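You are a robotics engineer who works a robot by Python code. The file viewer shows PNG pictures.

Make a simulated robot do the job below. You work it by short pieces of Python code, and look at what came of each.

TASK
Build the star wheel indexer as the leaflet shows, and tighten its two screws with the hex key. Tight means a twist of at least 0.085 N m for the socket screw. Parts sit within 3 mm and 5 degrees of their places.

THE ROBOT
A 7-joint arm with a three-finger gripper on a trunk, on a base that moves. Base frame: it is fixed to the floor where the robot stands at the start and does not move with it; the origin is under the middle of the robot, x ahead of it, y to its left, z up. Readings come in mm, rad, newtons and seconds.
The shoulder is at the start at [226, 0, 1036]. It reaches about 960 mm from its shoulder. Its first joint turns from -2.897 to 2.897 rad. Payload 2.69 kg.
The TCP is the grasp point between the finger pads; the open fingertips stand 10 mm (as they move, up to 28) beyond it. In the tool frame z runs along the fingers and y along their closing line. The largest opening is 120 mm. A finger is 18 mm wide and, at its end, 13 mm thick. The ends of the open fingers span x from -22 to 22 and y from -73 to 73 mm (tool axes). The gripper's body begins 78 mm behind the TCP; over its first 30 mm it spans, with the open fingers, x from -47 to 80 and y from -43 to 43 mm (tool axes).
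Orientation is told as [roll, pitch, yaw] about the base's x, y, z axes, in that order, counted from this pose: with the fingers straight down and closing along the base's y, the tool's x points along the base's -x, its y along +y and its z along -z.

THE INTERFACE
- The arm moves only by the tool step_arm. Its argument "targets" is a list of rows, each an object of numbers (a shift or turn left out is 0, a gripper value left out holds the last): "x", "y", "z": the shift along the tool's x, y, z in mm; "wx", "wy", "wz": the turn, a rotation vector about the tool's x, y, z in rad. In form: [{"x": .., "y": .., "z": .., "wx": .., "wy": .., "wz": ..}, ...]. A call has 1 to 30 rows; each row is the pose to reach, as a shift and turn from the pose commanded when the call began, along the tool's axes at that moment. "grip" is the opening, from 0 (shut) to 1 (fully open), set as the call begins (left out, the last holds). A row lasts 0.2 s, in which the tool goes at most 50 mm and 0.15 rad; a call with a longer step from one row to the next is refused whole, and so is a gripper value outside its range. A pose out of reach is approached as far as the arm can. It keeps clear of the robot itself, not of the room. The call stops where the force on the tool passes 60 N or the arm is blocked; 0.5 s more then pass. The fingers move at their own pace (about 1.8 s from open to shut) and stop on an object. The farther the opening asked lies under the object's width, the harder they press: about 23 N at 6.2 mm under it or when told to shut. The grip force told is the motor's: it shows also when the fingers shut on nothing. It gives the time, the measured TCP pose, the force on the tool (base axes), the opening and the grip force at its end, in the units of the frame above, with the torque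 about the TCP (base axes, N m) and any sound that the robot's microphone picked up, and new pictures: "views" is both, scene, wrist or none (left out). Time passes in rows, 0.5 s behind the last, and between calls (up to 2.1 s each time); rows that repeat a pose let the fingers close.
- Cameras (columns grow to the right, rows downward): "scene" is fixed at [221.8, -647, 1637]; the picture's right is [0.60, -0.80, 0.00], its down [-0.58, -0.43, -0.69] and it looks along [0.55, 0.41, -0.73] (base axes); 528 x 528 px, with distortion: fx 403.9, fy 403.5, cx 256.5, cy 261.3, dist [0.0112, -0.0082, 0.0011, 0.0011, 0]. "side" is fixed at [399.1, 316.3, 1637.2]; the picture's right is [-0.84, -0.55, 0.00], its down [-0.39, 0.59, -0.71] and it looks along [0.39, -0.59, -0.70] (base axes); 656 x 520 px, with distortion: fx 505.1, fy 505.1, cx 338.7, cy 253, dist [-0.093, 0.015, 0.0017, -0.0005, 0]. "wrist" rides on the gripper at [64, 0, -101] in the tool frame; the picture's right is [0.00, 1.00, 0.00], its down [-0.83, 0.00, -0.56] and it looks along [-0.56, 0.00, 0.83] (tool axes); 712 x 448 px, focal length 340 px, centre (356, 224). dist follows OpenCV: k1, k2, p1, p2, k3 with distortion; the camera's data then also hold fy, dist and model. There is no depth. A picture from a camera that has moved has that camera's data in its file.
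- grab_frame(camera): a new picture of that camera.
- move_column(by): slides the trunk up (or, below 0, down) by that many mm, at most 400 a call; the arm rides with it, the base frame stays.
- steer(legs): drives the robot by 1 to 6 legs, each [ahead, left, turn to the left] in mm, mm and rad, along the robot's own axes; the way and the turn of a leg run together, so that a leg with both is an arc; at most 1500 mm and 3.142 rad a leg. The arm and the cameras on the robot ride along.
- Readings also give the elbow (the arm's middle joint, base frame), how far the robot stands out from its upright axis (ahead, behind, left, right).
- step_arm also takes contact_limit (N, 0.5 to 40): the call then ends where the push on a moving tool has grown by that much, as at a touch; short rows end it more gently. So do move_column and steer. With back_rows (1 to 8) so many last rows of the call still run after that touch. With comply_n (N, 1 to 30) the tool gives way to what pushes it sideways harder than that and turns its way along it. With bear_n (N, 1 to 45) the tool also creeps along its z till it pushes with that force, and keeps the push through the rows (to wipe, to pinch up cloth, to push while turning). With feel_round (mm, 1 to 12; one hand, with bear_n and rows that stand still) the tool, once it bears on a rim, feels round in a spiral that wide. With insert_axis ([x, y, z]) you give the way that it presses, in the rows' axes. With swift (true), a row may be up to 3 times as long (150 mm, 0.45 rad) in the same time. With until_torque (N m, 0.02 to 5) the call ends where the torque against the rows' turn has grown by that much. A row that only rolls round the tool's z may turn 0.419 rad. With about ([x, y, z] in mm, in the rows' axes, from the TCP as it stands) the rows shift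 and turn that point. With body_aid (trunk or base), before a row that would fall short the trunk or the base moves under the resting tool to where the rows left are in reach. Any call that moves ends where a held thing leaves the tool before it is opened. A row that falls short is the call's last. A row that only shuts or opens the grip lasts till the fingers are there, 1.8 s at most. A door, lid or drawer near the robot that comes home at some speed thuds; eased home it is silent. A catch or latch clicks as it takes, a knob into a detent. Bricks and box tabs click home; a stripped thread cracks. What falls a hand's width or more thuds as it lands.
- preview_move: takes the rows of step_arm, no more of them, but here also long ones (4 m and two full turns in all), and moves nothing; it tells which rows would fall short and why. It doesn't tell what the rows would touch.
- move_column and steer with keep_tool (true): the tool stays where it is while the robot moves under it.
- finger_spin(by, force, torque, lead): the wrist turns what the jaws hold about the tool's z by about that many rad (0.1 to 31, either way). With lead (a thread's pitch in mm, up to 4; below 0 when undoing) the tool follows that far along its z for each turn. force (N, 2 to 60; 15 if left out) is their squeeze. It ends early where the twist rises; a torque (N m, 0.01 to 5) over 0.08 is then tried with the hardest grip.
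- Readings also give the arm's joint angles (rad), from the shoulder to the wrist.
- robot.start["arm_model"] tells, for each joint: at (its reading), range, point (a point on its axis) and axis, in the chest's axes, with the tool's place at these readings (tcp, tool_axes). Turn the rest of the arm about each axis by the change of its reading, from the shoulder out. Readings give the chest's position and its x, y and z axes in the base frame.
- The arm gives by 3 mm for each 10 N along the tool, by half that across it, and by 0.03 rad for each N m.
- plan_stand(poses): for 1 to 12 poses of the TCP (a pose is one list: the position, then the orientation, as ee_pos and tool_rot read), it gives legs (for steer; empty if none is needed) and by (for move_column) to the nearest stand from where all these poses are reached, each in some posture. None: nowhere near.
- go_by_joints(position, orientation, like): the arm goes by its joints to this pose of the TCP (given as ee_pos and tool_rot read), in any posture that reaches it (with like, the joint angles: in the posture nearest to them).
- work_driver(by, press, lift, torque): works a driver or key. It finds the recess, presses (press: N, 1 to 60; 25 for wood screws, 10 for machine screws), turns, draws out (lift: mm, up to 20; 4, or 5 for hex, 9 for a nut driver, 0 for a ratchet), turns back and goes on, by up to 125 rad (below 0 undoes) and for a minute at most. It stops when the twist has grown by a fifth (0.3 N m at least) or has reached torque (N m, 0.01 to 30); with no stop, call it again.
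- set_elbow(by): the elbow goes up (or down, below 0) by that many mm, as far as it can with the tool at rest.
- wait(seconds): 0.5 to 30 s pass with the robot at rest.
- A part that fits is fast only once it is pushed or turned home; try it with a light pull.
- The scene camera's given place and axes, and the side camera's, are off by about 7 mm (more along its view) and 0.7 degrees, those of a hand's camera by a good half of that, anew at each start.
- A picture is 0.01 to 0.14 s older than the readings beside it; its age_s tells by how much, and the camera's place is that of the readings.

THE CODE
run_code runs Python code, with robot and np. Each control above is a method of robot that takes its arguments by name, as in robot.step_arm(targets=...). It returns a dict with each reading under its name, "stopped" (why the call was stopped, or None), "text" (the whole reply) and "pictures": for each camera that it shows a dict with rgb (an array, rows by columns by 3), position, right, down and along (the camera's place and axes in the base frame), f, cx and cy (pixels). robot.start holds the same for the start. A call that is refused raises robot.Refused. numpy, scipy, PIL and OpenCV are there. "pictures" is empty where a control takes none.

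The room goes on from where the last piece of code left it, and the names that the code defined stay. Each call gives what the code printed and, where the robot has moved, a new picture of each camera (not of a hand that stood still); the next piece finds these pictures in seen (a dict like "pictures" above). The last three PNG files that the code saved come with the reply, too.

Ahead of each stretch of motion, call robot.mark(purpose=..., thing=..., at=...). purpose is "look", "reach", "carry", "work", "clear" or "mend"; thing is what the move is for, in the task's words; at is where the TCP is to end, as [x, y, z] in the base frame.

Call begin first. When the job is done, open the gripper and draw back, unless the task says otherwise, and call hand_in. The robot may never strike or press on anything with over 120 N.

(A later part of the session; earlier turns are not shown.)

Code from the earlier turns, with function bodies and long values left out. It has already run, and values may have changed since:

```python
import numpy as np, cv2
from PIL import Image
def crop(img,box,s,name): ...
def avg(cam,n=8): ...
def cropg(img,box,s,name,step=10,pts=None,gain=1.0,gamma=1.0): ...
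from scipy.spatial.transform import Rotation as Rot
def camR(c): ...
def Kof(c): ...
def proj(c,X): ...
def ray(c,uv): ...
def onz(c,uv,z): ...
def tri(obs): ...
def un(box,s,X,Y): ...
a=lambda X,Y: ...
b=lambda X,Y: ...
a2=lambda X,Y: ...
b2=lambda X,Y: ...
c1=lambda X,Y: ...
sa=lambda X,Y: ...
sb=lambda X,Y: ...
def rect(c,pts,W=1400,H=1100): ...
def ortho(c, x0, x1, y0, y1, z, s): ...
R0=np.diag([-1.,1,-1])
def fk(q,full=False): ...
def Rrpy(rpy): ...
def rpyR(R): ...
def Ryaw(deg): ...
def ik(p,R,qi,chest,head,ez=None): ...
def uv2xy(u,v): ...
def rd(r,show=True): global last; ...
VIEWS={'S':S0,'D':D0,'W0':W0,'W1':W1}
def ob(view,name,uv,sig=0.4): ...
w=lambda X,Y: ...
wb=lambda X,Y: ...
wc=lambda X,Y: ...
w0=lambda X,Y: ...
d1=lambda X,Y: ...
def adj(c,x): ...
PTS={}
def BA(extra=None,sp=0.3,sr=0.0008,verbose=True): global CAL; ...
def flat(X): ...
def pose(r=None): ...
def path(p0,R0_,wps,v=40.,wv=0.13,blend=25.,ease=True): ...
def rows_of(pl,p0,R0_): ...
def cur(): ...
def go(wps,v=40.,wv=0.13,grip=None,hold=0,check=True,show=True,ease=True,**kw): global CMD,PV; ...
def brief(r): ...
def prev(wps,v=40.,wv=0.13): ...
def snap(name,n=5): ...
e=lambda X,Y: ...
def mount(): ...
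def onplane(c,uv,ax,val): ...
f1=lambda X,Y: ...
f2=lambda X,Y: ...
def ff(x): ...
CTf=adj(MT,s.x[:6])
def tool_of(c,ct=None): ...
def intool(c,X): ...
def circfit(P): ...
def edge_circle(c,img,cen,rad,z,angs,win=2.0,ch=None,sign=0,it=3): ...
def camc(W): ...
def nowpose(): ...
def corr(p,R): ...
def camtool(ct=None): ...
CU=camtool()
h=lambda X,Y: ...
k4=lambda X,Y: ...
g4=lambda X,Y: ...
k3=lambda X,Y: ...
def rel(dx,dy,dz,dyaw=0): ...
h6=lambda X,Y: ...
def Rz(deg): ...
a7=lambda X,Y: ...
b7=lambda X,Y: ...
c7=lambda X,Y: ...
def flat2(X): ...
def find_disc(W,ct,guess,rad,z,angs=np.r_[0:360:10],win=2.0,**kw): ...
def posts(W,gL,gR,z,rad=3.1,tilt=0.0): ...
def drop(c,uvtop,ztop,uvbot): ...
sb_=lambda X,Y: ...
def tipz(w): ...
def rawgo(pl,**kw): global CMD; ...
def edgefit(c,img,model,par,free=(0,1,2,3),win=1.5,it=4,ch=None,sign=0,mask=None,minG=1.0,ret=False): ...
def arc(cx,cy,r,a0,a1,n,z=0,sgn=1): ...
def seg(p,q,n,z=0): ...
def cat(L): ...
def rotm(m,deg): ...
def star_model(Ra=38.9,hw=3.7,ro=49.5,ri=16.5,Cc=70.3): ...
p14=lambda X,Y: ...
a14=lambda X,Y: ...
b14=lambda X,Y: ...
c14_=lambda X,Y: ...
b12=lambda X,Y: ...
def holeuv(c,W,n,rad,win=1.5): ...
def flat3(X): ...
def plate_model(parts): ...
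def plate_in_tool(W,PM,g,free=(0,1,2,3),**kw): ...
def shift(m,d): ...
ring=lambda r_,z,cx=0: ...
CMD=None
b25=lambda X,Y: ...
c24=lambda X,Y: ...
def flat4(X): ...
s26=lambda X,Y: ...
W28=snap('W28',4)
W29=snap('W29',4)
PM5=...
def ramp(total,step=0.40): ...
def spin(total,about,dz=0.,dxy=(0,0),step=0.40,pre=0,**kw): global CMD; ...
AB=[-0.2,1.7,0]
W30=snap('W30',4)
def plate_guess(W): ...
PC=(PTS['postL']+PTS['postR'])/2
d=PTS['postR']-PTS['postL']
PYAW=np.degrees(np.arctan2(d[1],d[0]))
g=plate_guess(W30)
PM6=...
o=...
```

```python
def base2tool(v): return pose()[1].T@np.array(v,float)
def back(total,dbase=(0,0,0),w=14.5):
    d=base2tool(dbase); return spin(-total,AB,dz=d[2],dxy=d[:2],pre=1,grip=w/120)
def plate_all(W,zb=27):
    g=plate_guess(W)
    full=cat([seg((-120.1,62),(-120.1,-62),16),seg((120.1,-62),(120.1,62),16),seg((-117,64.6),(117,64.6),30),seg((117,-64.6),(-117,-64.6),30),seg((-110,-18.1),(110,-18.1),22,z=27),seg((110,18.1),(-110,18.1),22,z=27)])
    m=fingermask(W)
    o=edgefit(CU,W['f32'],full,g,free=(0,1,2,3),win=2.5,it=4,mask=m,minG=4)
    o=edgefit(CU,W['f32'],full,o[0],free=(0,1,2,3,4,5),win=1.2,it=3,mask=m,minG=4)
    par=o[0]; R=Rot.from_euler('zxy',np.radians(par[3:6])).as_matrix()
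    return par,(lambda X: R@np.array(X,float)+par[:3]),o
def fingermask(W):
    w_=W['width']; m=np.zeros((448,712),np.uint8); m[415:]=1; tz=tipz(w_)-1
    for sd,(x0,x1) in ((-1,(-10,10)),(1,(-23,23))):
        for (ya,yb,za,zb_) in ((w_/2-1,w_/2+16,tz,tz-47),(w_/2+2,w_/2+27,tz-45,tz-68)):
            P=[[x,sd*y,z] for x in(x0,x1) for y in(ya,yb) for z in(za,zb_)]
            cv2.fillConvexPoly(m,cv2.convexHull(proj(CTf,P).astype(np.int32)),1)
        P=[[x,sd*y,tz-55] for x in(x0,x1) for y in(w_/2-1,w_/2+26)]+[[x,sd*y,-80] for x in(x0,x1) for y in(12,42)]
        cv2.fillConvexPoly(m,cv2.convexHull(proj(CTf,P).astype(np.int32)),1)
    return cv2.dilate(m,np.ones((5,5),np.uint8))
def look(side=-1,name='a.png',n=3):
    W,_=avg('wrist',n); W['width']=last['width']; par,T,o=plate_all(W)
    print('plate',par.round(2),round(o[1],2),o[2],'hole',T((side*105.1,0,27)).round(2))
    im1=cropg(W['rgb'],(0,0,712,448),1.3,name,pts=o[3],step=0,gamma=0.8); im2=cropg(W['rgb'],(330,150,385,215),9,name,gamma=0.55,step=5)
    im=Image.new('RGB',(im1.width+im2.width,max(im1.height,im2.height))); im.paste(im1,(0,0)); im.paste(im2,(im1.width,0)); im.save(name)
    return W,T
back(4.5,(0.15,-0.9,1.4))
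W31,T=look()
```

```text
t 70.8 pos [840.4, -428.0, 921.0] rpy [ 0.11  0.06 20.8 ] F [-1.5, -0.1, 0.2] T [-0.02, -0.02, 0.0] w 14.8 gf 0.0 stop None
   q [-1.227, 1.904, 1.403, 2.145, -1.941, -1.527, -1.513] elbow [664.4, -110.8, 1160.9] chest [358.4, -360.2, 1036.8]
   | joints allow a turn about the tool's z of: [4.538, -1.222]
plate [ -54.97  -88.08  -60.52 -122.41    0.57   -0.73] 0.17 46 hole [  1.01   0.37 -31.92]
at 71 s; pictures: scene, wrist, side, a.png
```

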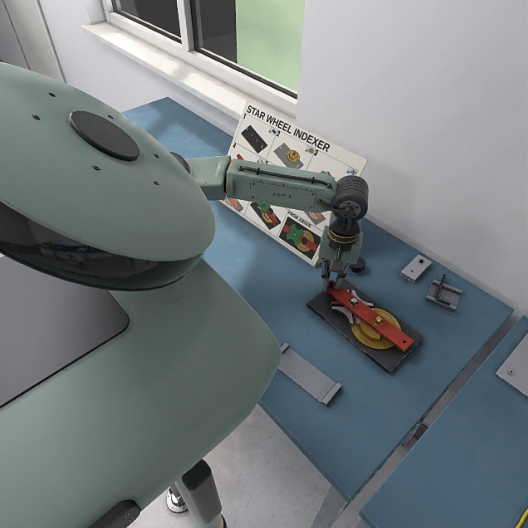

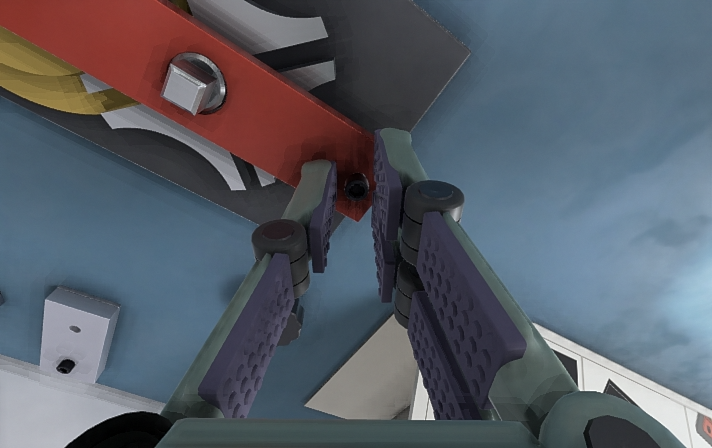

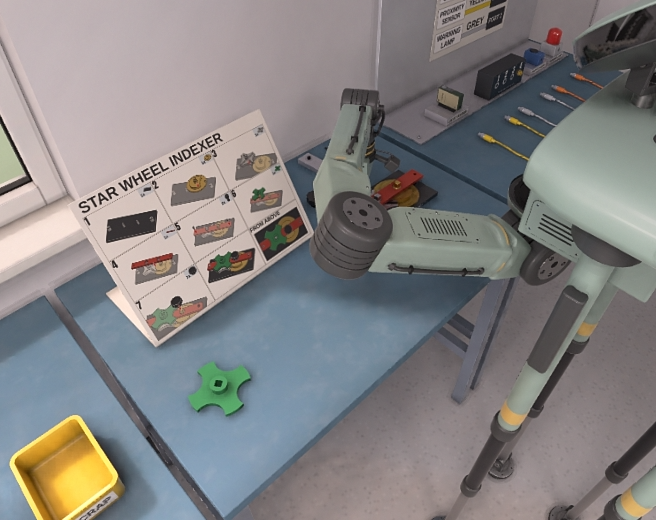

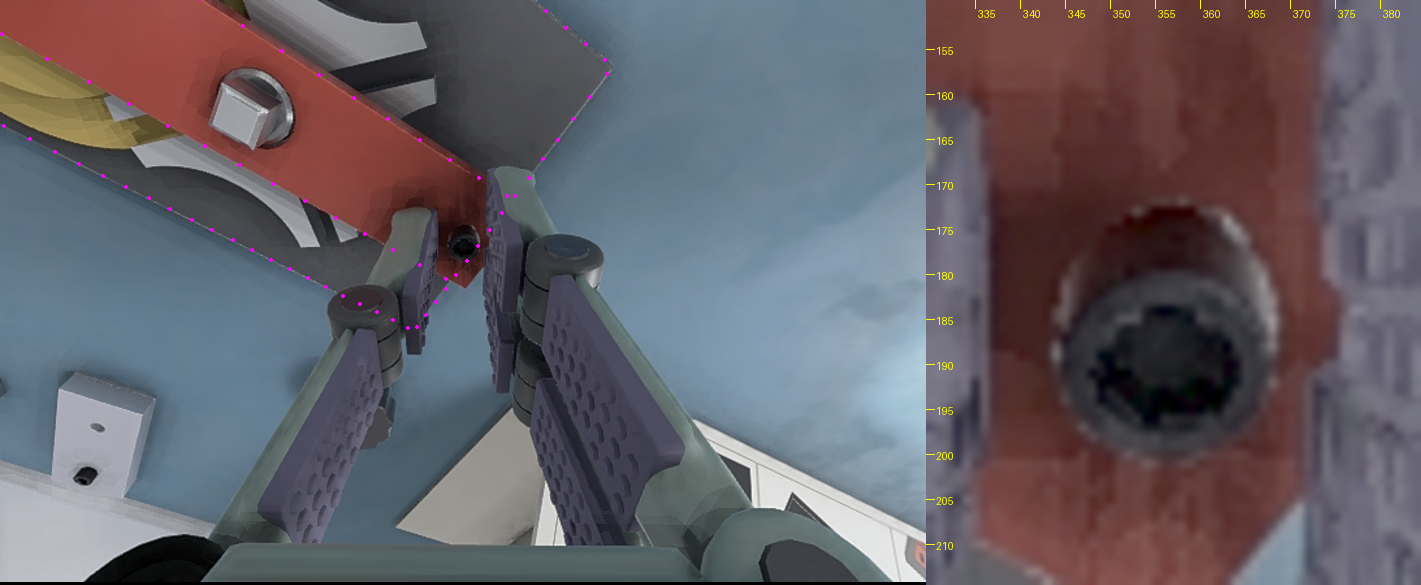

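```python
def fwd(total,sh=(0,0,0),lead=1.0,ut=0.07,step=0.36):
    global CMD
    s=np.r_[0,0,ramp(total,step)]; d=R0@np.array(sh,float)
    rows=[dict(wz=float(total*k),z=float(d[2]+lead*total*k/2/np.pi),x=float(d[0]),y=float(d[1])) for k in s]
    R_a=pose()[1]
    r=rd(robot.step_arm(targets=rows,about=AB,grip=0.0,until_torque=ut),False); CMD=None; brief(r)
    a=np.arctan2(*(R_a.T@pose()[1])[[1,0],0]); print('turned',round(a%(2*np.pi),2)); return r
fwd(4.0,(0.8,-0.6,0))
W32,T=look()
```

```text
t 74.5 pos [842.2, -424.8, 919.4] rpy [  0.29  -0.23 151.32] F [-2.7, -0.9, 0.1] T [-0.02, 0.05, -0.01] w 6.9 gf 22.7 stop None
   q [-1.187, 1.696, 1.307, 2.143, -1.826, -1.721, 2.438] elbow [683.8, -103.4, 1095.1] chest [359.0, -361.7, 1039.3]
   | joints allow a turn about the tool's z of: [0.524, -2.793]
turned 4.01
plate [-35.28 102.13 -50.13 106.73  -0.18   1.39] 0.23 41 hole [ -4.38   1.56 -23.56]
at 75 s; pictures: scene, wrist, side, a.png
```

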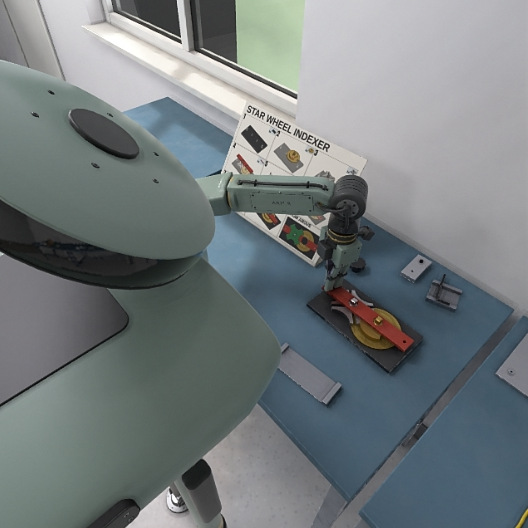

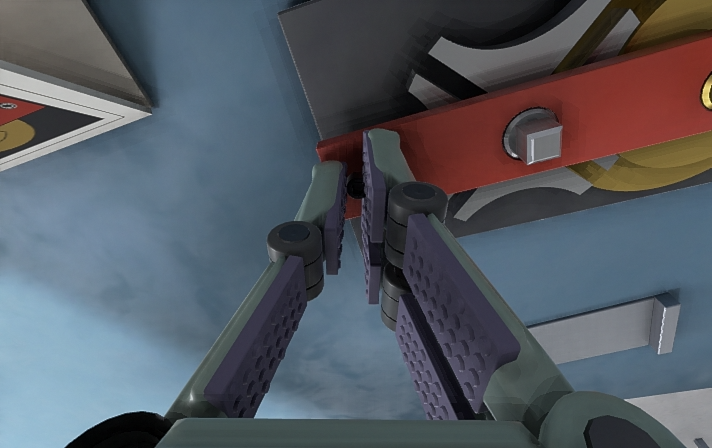

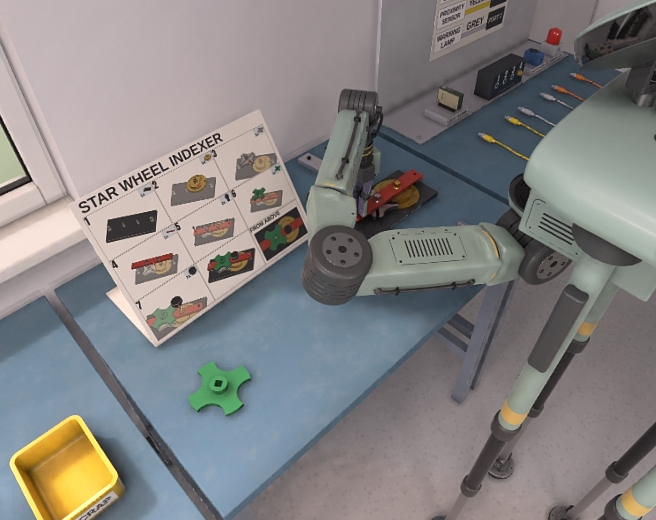

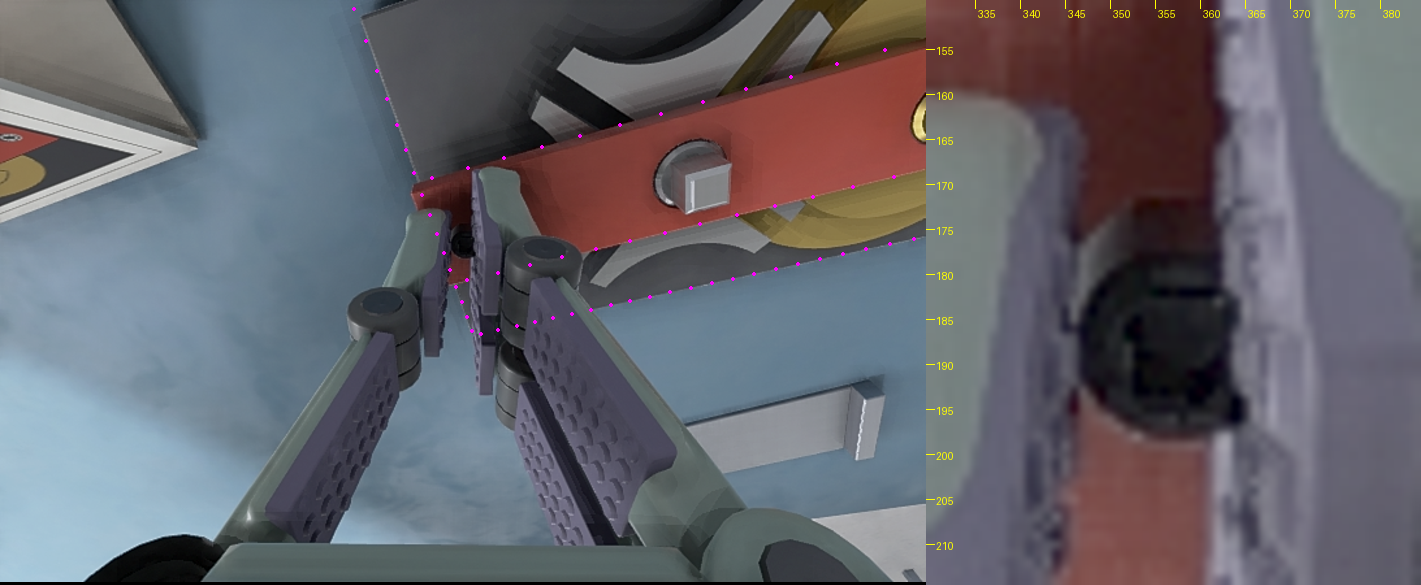

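```python
def head_h(W,T,side=-1):
    # height of head top above bridge: intersect sight line of the head's top centre with the post's axis
    h0=T((side*105.1,0,27)); ax=T((side*105.1,0,28))-h0
    z0=h0[2]+8.5
    cc,r_,sd=edge_circle(CU,W['f32'],onz(CU,(356.5,190),z0),4.75,z0,np.r_[-100:101:8],win=1.6,ch=[1,0,0])
    uv=proj(CU,cc)[0]; ts=np.arange(2,16,0.05); P=proj(CU,h0+ts[:,None]*ax); i=np.abs(P[:,1]-uv[1]).argmin()
    return ts[i].round(2),uv.round(1),(h0+ts[i]*ax).round(2),round(r_,2)
par,T,o=plate_all(W31); print(head_h(W31,T))
back(4.0)
W33,T=look(); print(head_h(W33,T))
```

```text
(np.float64(11.8), array([356.2, 191.5]), array([  0.85,   0.26, -20.13]), np.float64(3.94))
t 77.6 pos [843.1, -428.0, 921.2] rpy [ 0.06  0.06 21.03] F [-0.2, 0.8, -0.3] T [-0.03, 0.04, 0.0] w 13.6 gf 0.0 stop None
   q [-1.218, 1.885, 1.4, 2.14, -1.925, -1.543, -1.524] elbow [664.6, -111.9, 1154.6] chest [358.9, -360.5, 1037.4]
   | joints allow a turn about the tool's z of: [4.538, -1.396]
plate [ -57.83  -86.49  -59.61 -122.81    0.36   -0.4 ] 0.18 44 hole [ -1.07   1.67 -31.66]
(np.float64(15.95), array([359.3, 196.1]), array([ -1.18,   1.57, -15.71]), np.float64(3.95))
at 78 s; pictures: scene, wrist, side, a.png
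```

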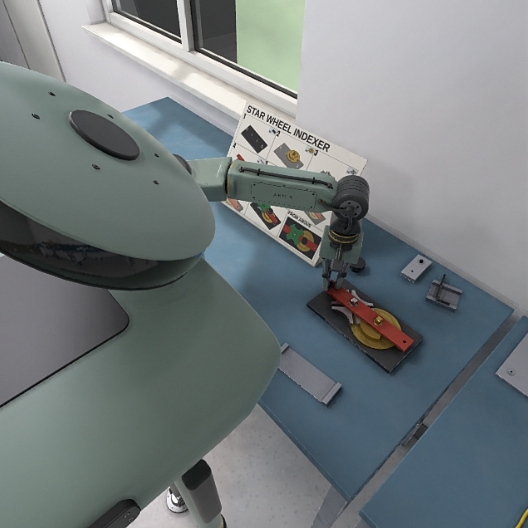

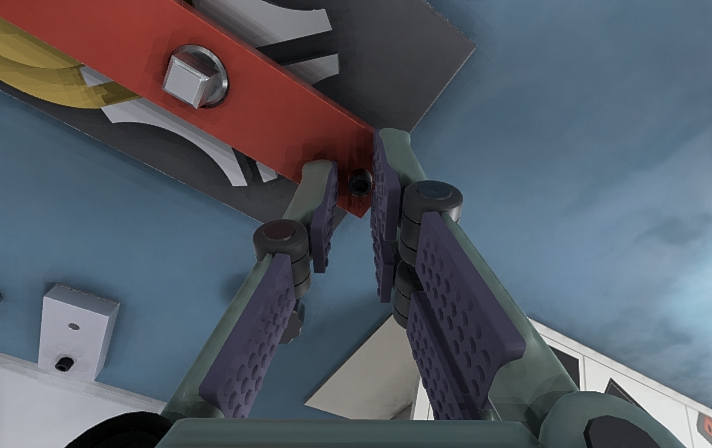

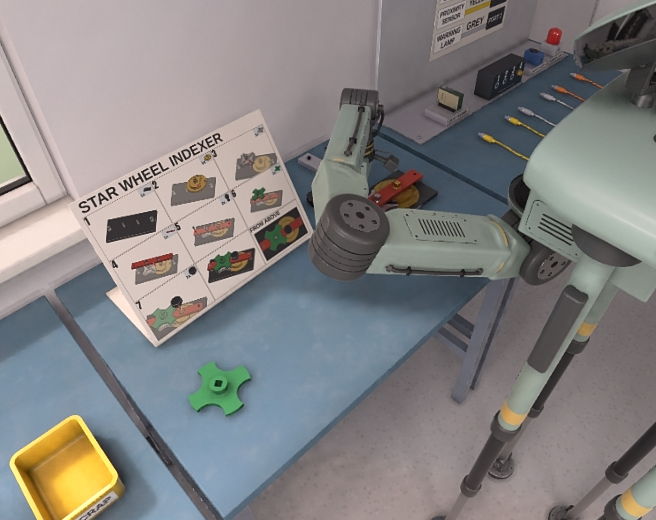

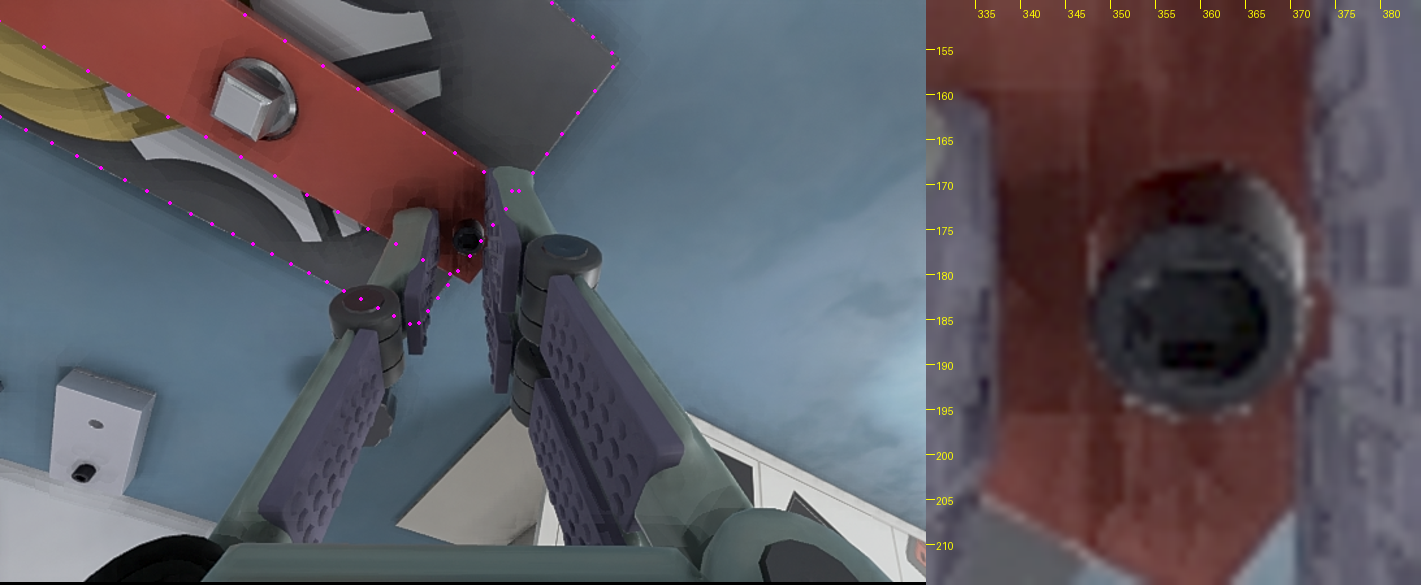

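```python
def hh(T,uv,side=-1):
    h0=T((side*105.1,0,27)); ax=T((side*105.1,0,28))-h0; ts=np.arange(0,18,0.05); P=proj(CU,h0+ts[:,None]*ax); return ts[np.abs(P[:,1]-uv[1]).argmin()].round(2)
print(hh(plate_all(W31)[1],(356.3,190.2)),hh(T,(359.6,185.0)))
r=fwd(4.0,(-0.5,0.3,0))
if not r['stopped']:
    back(4.0); W34,T=look()
```

```text
10.65 9.75
t 81.3 pos [841.5, -424.5, 919.4] rpy [ 6.0000e-02 -2.9000e-01  1.5143e+02] F [-0.6, -1.0, 0.0] T [0.0, -0.04, 0.01] w 6.7 gf 22.4 stop None
   q [-1.182, 1.677, 1.295, 2.142, -1.819, -1.742, 2.431] elbow [684.8, -105.5, 1085.8] chest [359.0, -360.7, 1037.4]
   | joints allow a turn about the tool's z of: [0.524, -2.967]
turned 4.01
t 84.4 pos [839.8, -427.3, 919.2] rpy [-0.06  0.11 20.97] F [-0.7, -0.3, -0.7] T [0.0, -0.04, 0.02] w 14.2 gf 0.1 stop None
   q [-1.222, 1.883, 1.4, 2.145, -1.925, -1.539, -1.522] elbow [665.2, -112.9, 1150.9] chest [358.7, -360.7, 1037.8]
   | joints allow a turn about the tool's z of: [4.538, -1.396]
plate [ -56.21  -87.44  -58.49 -122.83    0.15   -0.23] 0.14 43 hole [  0.65   0.8  -31.03]
at 84 s; pictures: scene, wrist, side, a.png
```

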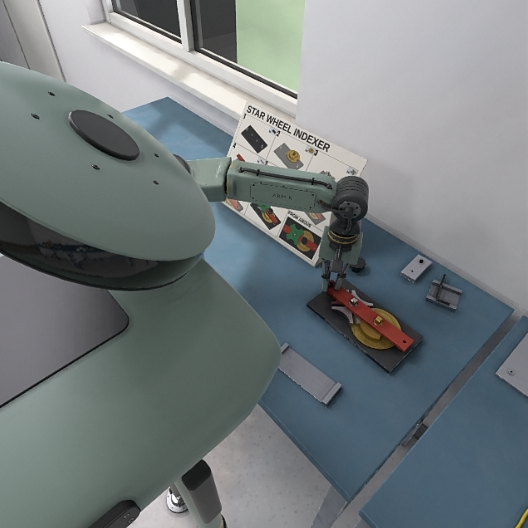

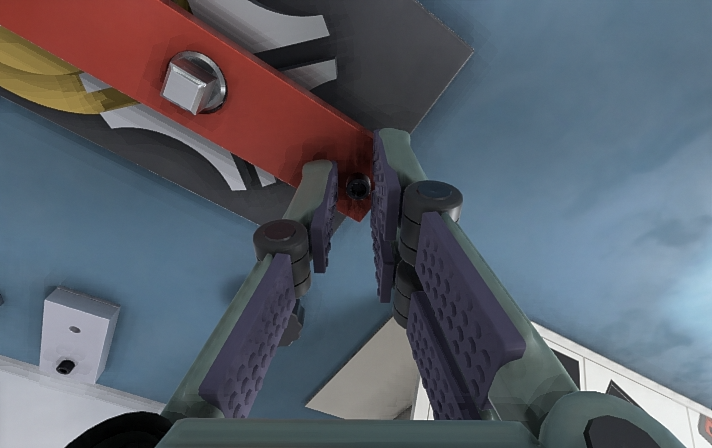

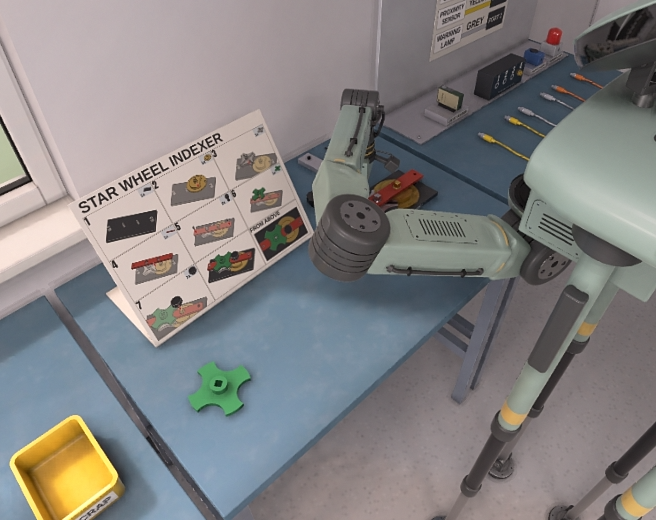

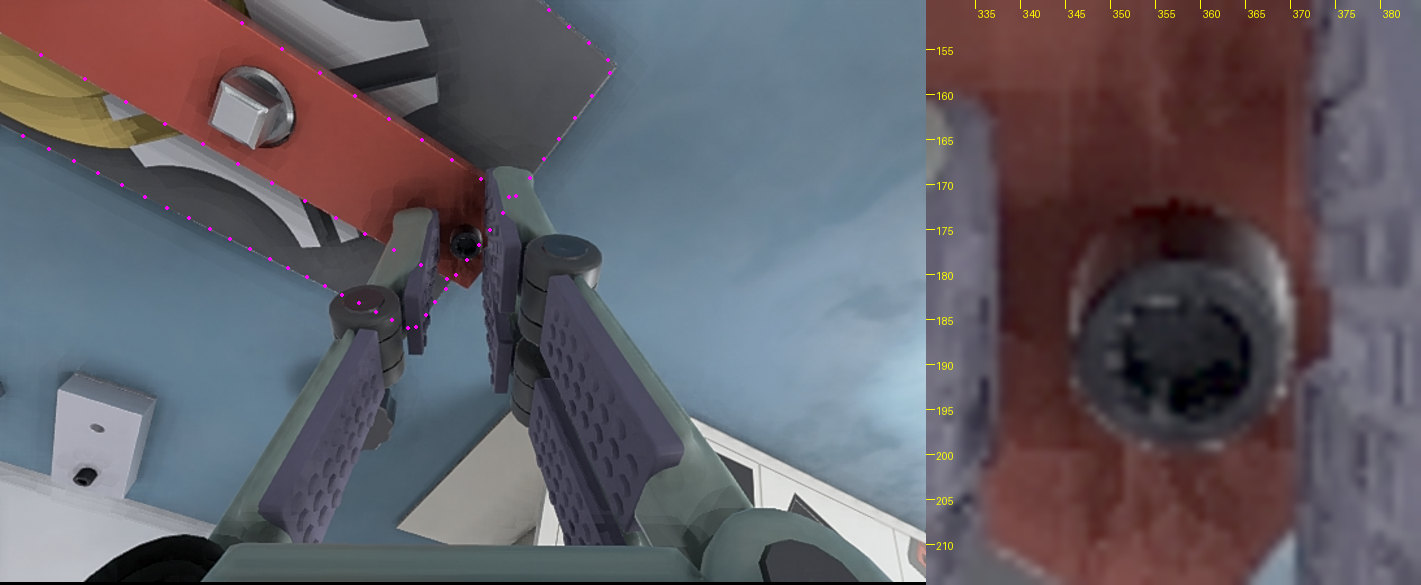

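```python
print(hh(T,(357.7,189.0)))
for i in range(3):
    r=fwd(4.1,(0,0,0.1))
    if r['stopped']: break
    back(4.1); W,T=look()
```

```text
9.2
t 88.2 pos [841.0, -424.3, 918.9] rpy [1.7000e-01 6.0000e-02 1.4553e+02] F [-2.3, -0.6, 0.6] T [0.03, 0.07, -0.02] w 5.8 gf 23.0 stop None
   q [-1.187, 1.684, 1.299, 2.145, -1.819, -1.731, 2.538] elbow [683.3, -105.4, 1084.9] chest [358.3, -360.3, 1036.6]
   | joints allow a turn about the tool's z of: [0.524, -3.142]
turned 4.11
t 91.2 pos [840.8, -427.3, 918.9] rpy [ 0.06  0.06 20.91] F [-0.3, 0.5, -0.2] T [-0.01, 0.0, -0.02] w 14.6 gf 0.0 stop None
   q [-1.225, 1.894, 1.403, 2.147, -1.93, -1.532, -1.518] elbow [663.1, -112.5, 1159.0] chest [358.3, -360.3, 1036.5]
   | joints allow a turn about the tool's z of: [4.538, -1.222]
plate [ -56.1   -87.73  -57.57 -122.59    0.26   -0.13] 0.22 44 hole [  0.45   0.7  -30.04]
t 95.5 pos [841.5, -424.8, 918.5] rpy [ 1.7000e-01 -6.0000e-02  1.4565e+02] F [2.8, -2.3, 2.7] T [0.01, -0.01, -0.02] w 6.1 gf 22.5 stop None
   q [-1.187, 1.695, 1.304, 2.143, -1.826, -1.724, 2.534] elbow [682.4, -106.0, 1089.3] chest [356.9, -360.0, 1035.9]
   | joints allow a turn about the tool's z of: [0.524, -2.967]
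turned 4.11
t 99.2 pos [842.1, -428.7, 918.3] rpy [-0.06  0.11 20.68] F [0.1, 0.0, 3.9] T [-0.02, 0.0, -0.06] w 14.7 gf 0.1 stop None
   q [-1.222, 1.902, 1.408, 2.142, -1.937, -1.524, -1.513] elbow [666.4, -112.0, 1158.6] chest [356.8, -359.9, 1035.8]
   | joints allow a turn about the tool's z of: [4.538, -1.222]
plate [ -55.85  -86.17  -58.91 -122.13    1.05   -0.89] 0.24 45 hole [ -0.4    2.32 -29.42]
t 100.9 pos [841.5, -427.4, 918.1] rpy [ 0.4   0.11 19.94] F [-0.9, 1.6, 1.2] T [0.03, 0.03, 0.04] w 6.9 gf 23.0 stop stopped in row 4: the torque grew by the amount asked; the commanded pose is now the measured one
   q [-1.22, 1.901, 1.41, 2.14, -1.936, -1.532, -1.501] elbow [666.2, -114.6, 1157.0] chest [356.7, -359.9, 1035.6]
   | joints allow a turn about the tool's z of: [4.538, -1.222]
   | stopped in row 4: the torque grew by the amount asked; the commanded pose is now the measured one
turned 0.01
at 101 s; pictures: scene, wrist, side, a.png
```

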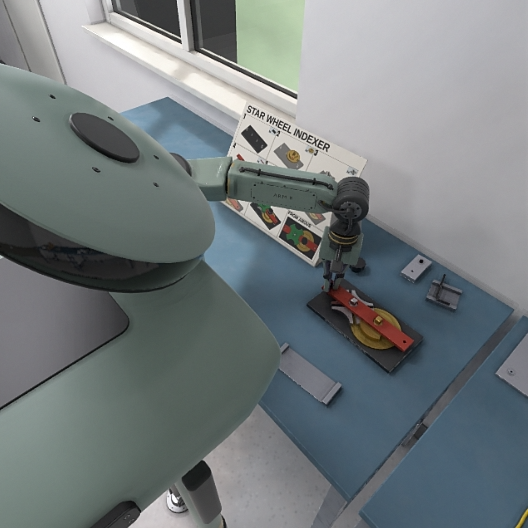

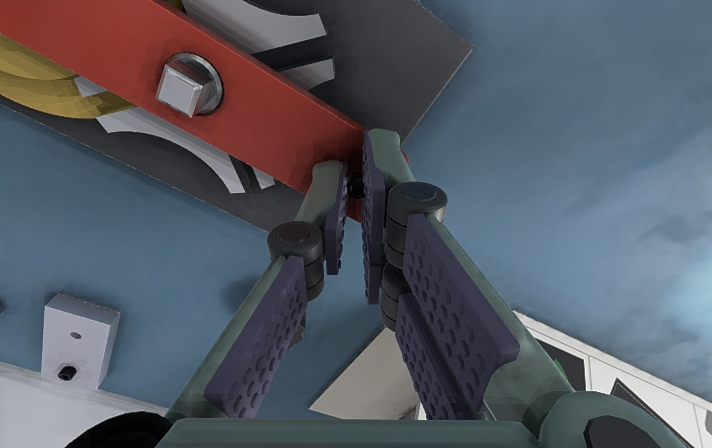

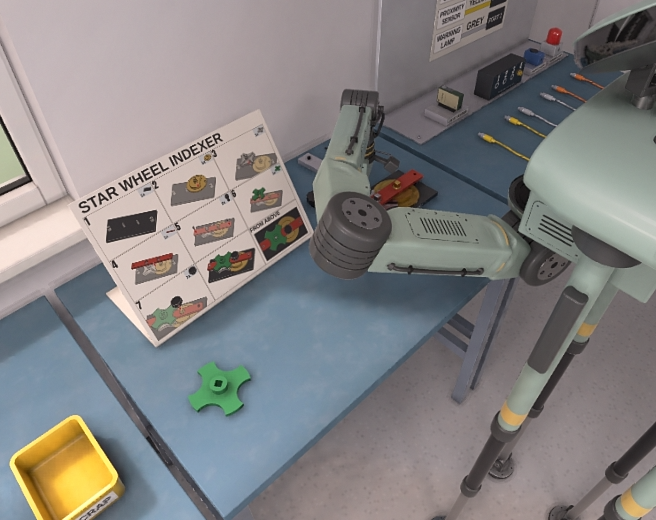

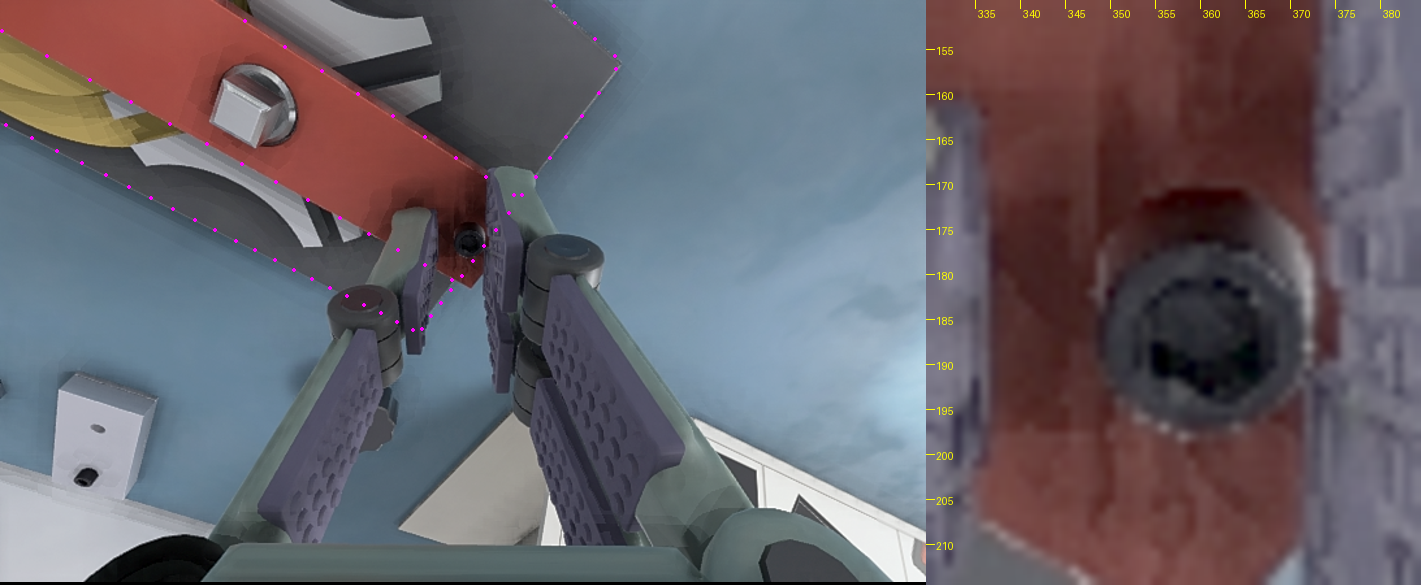

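```python
print(hh(T,(360.6,187.1)))
r=fwd(4.0,(0,0,0.5),lead=0)
if not r['stopped']:
    back(4.0,(0,0,0.8)); W,T=look()
```

```text
8.15
t 102.4 pos [841.9, -427.0, 917.6] rpy [ 0.23  0.06 -4.81] F [-0.7, -0.2, 0.7] T [0.02, 0.04, 0.0] w 6.9 gf 23.5 stop stopped in row 5: the torque grew by the amount asked; the commanded pose is now the measured one
   q [-1.211, 1.831, 1.375, 2.149, -1.892, -1.592, -1.094] elbow [673.3, -111.1, 1136.9] chest [358.0, -360.2, 1037.4]
   | joints allow a turn about the tool's z of: [4.189, -1.745]
   | stopped in row 5: the torque grew by the amount asked; the commanded pose is now the measured one
turned 0.43
at 102 s; pictures: scene, wrist, side
```

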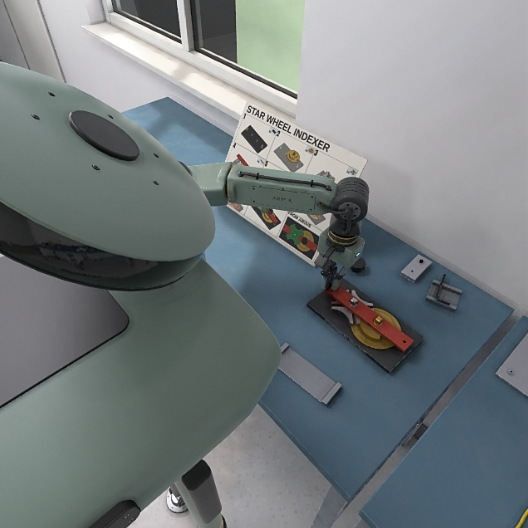

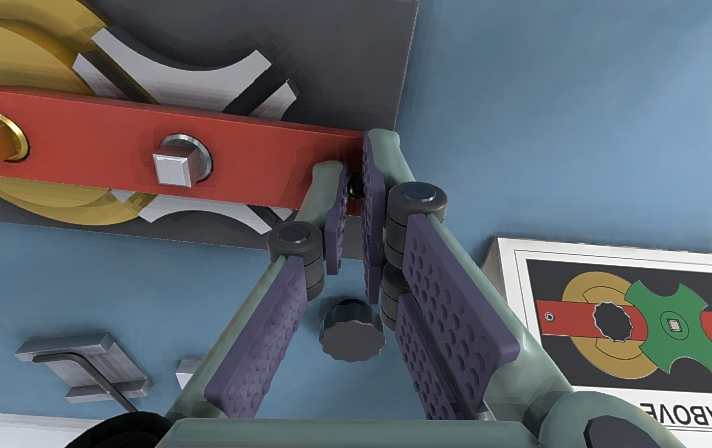

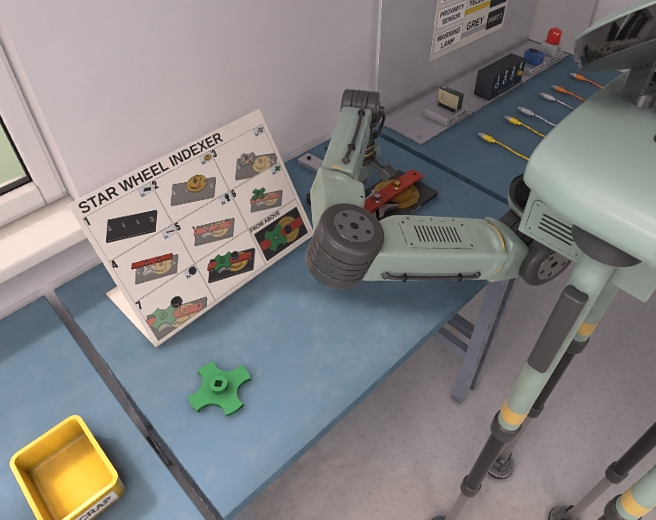

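```python
W35,T=look(n=6)
cropg(W35['rgb'],(300,110,420,230),9,'b.png',gamma=0.6,step=5)
cropg(W35['rgb'],(0,280,400,430),3.5,'c.png',gamma=0.7,step=20)
```

```text
plate [ -11.78 -102.91  -57.69  -96.69    0.58   -0.56] 0.28 47 hole [  0.18   1.2  -29.52]
at 102 s; pictures: a.png, b.png, c.png
```

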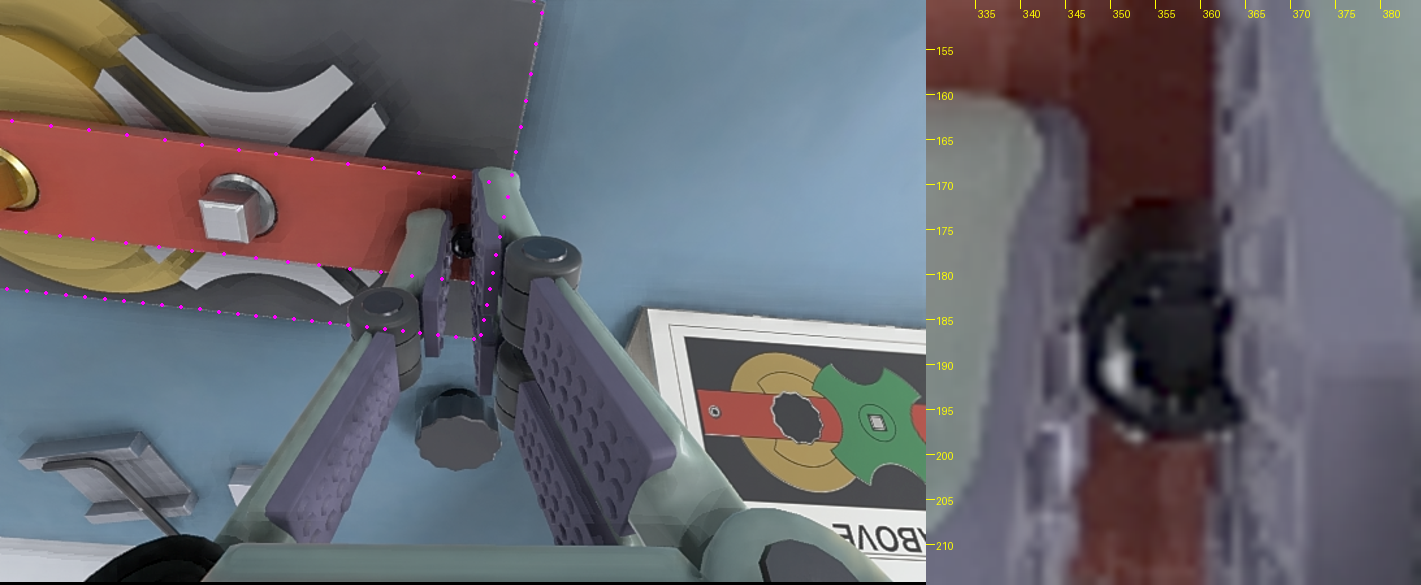

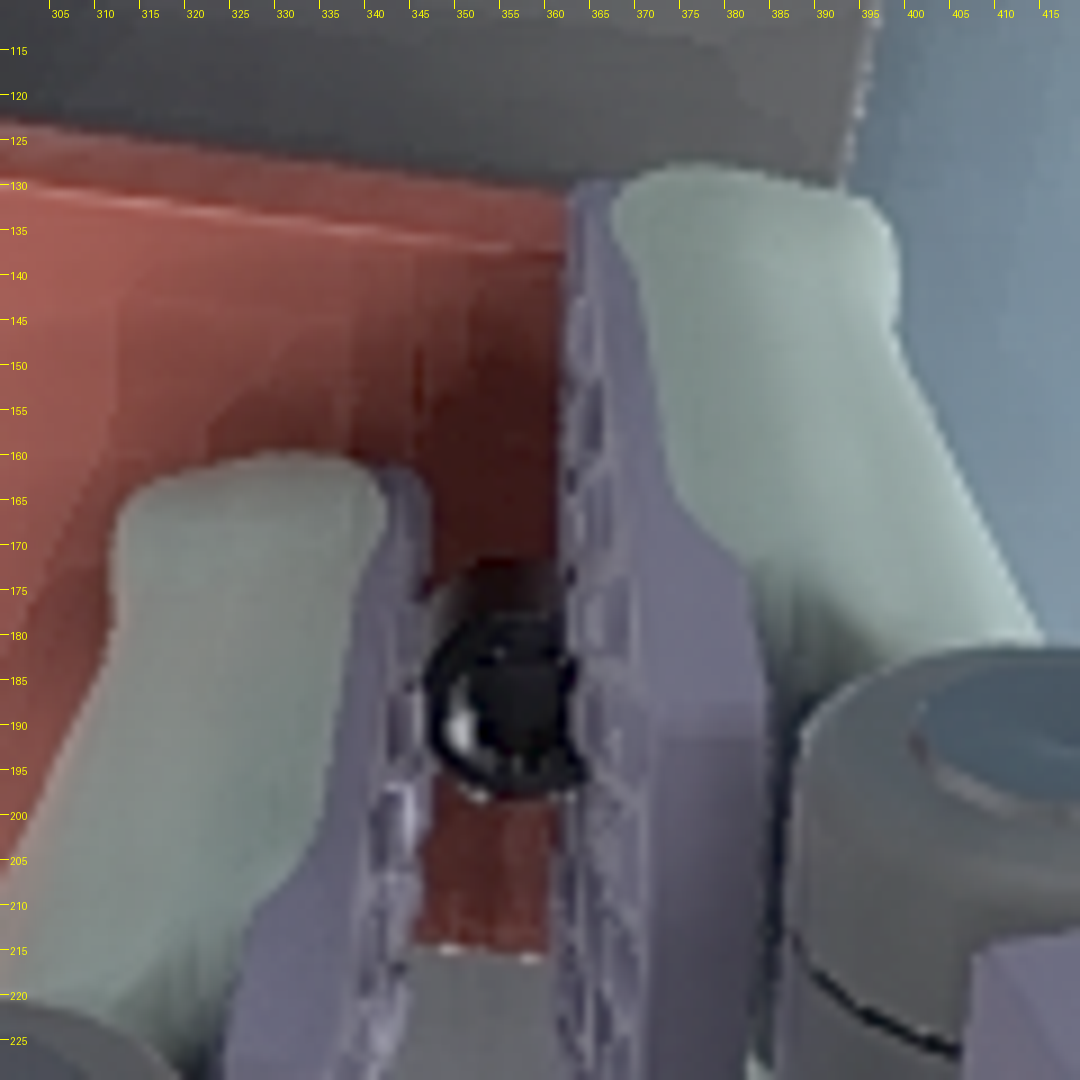

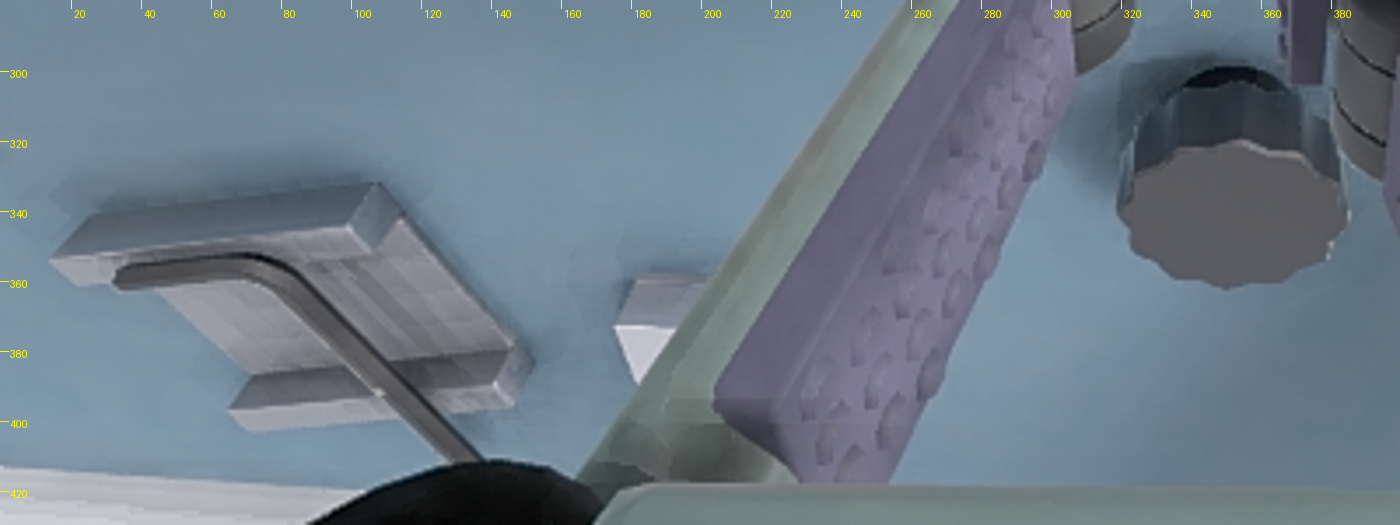

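```python
back(0.45,(0,0,1.8)); W,T=look()
r=fwd(4.0,(0,0,0),lead=0.5)
if not r['stopped']:
    back(4.0,(0,0,0.1)); W,T=look(name='b.png')
```

```text
t 103.7 pos [842.0, -426.4, 919.7] rpy [ 0.23  0.   20.91] F [0.0, 0.3, 0.1] T [-0.01, 0.0, 0.04] w 14.0 gf 0.0 stop None
   q [-1.22, 1.897, 1.4, 2.138, -1.936, -1.541, -1.517] elbow [663.9, -114.2, 1154.4] chest [358.3, -360.7, 1033.3]
   | joints allow a turn about the tool's z of: [4.538, -1.222]
plate [ -56.62  -87.35  -59.44 -122.42    0.24   -0.86] 0.23 42 hole [ -0.7    1.26 -31.22]
t 107.4 pos [841.7, -424.7, 919.4] rpy [-2.3000e-01 -6.0000e-02  1.5155e+02] F [0.0, -1.1, 1.3] T [-0.01, -0.07, -0.02] w 5.0 gf 22.0 stop None
   q [-1.187, 1.705, 1.304, 2.142, -1.831, -1.723, 2.433] elbow [683.1, -103.8, 1094.0] chest [358.2, -360.8, 1033.8]
   | joints allow a turn about the tool's z of: [0.524, -2.793]
turned 4.0
t 110.5 pos [841.4, -426.6, 918.6] rpy [ 0.46 -0.23 21.26] F [0.4, 0.6, -0.6] T [0.01, -0.03, 0.0] w 14.8 gf 0.2 stop None
   q [-1.223, 1.904, 1.403, 2.142, -1.937, -1.536, -1.522] elbow [662.6, -114.4, 1157.8] chest [358.3, -360.8, 1033.5]
   | joints allow a turn about the tool's z of: [4.538, -1.222]
plate [-5.7150e+01 -8.8430e+01 -5.7670e+01 -1.2273e+02  1.0000e-01 -4.2000e-01] 0.18 46 hole [ -0.52  -0.06 -30.1 ]
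at 111 s; pictures: scene, wrist, side, a.png, b.png
```

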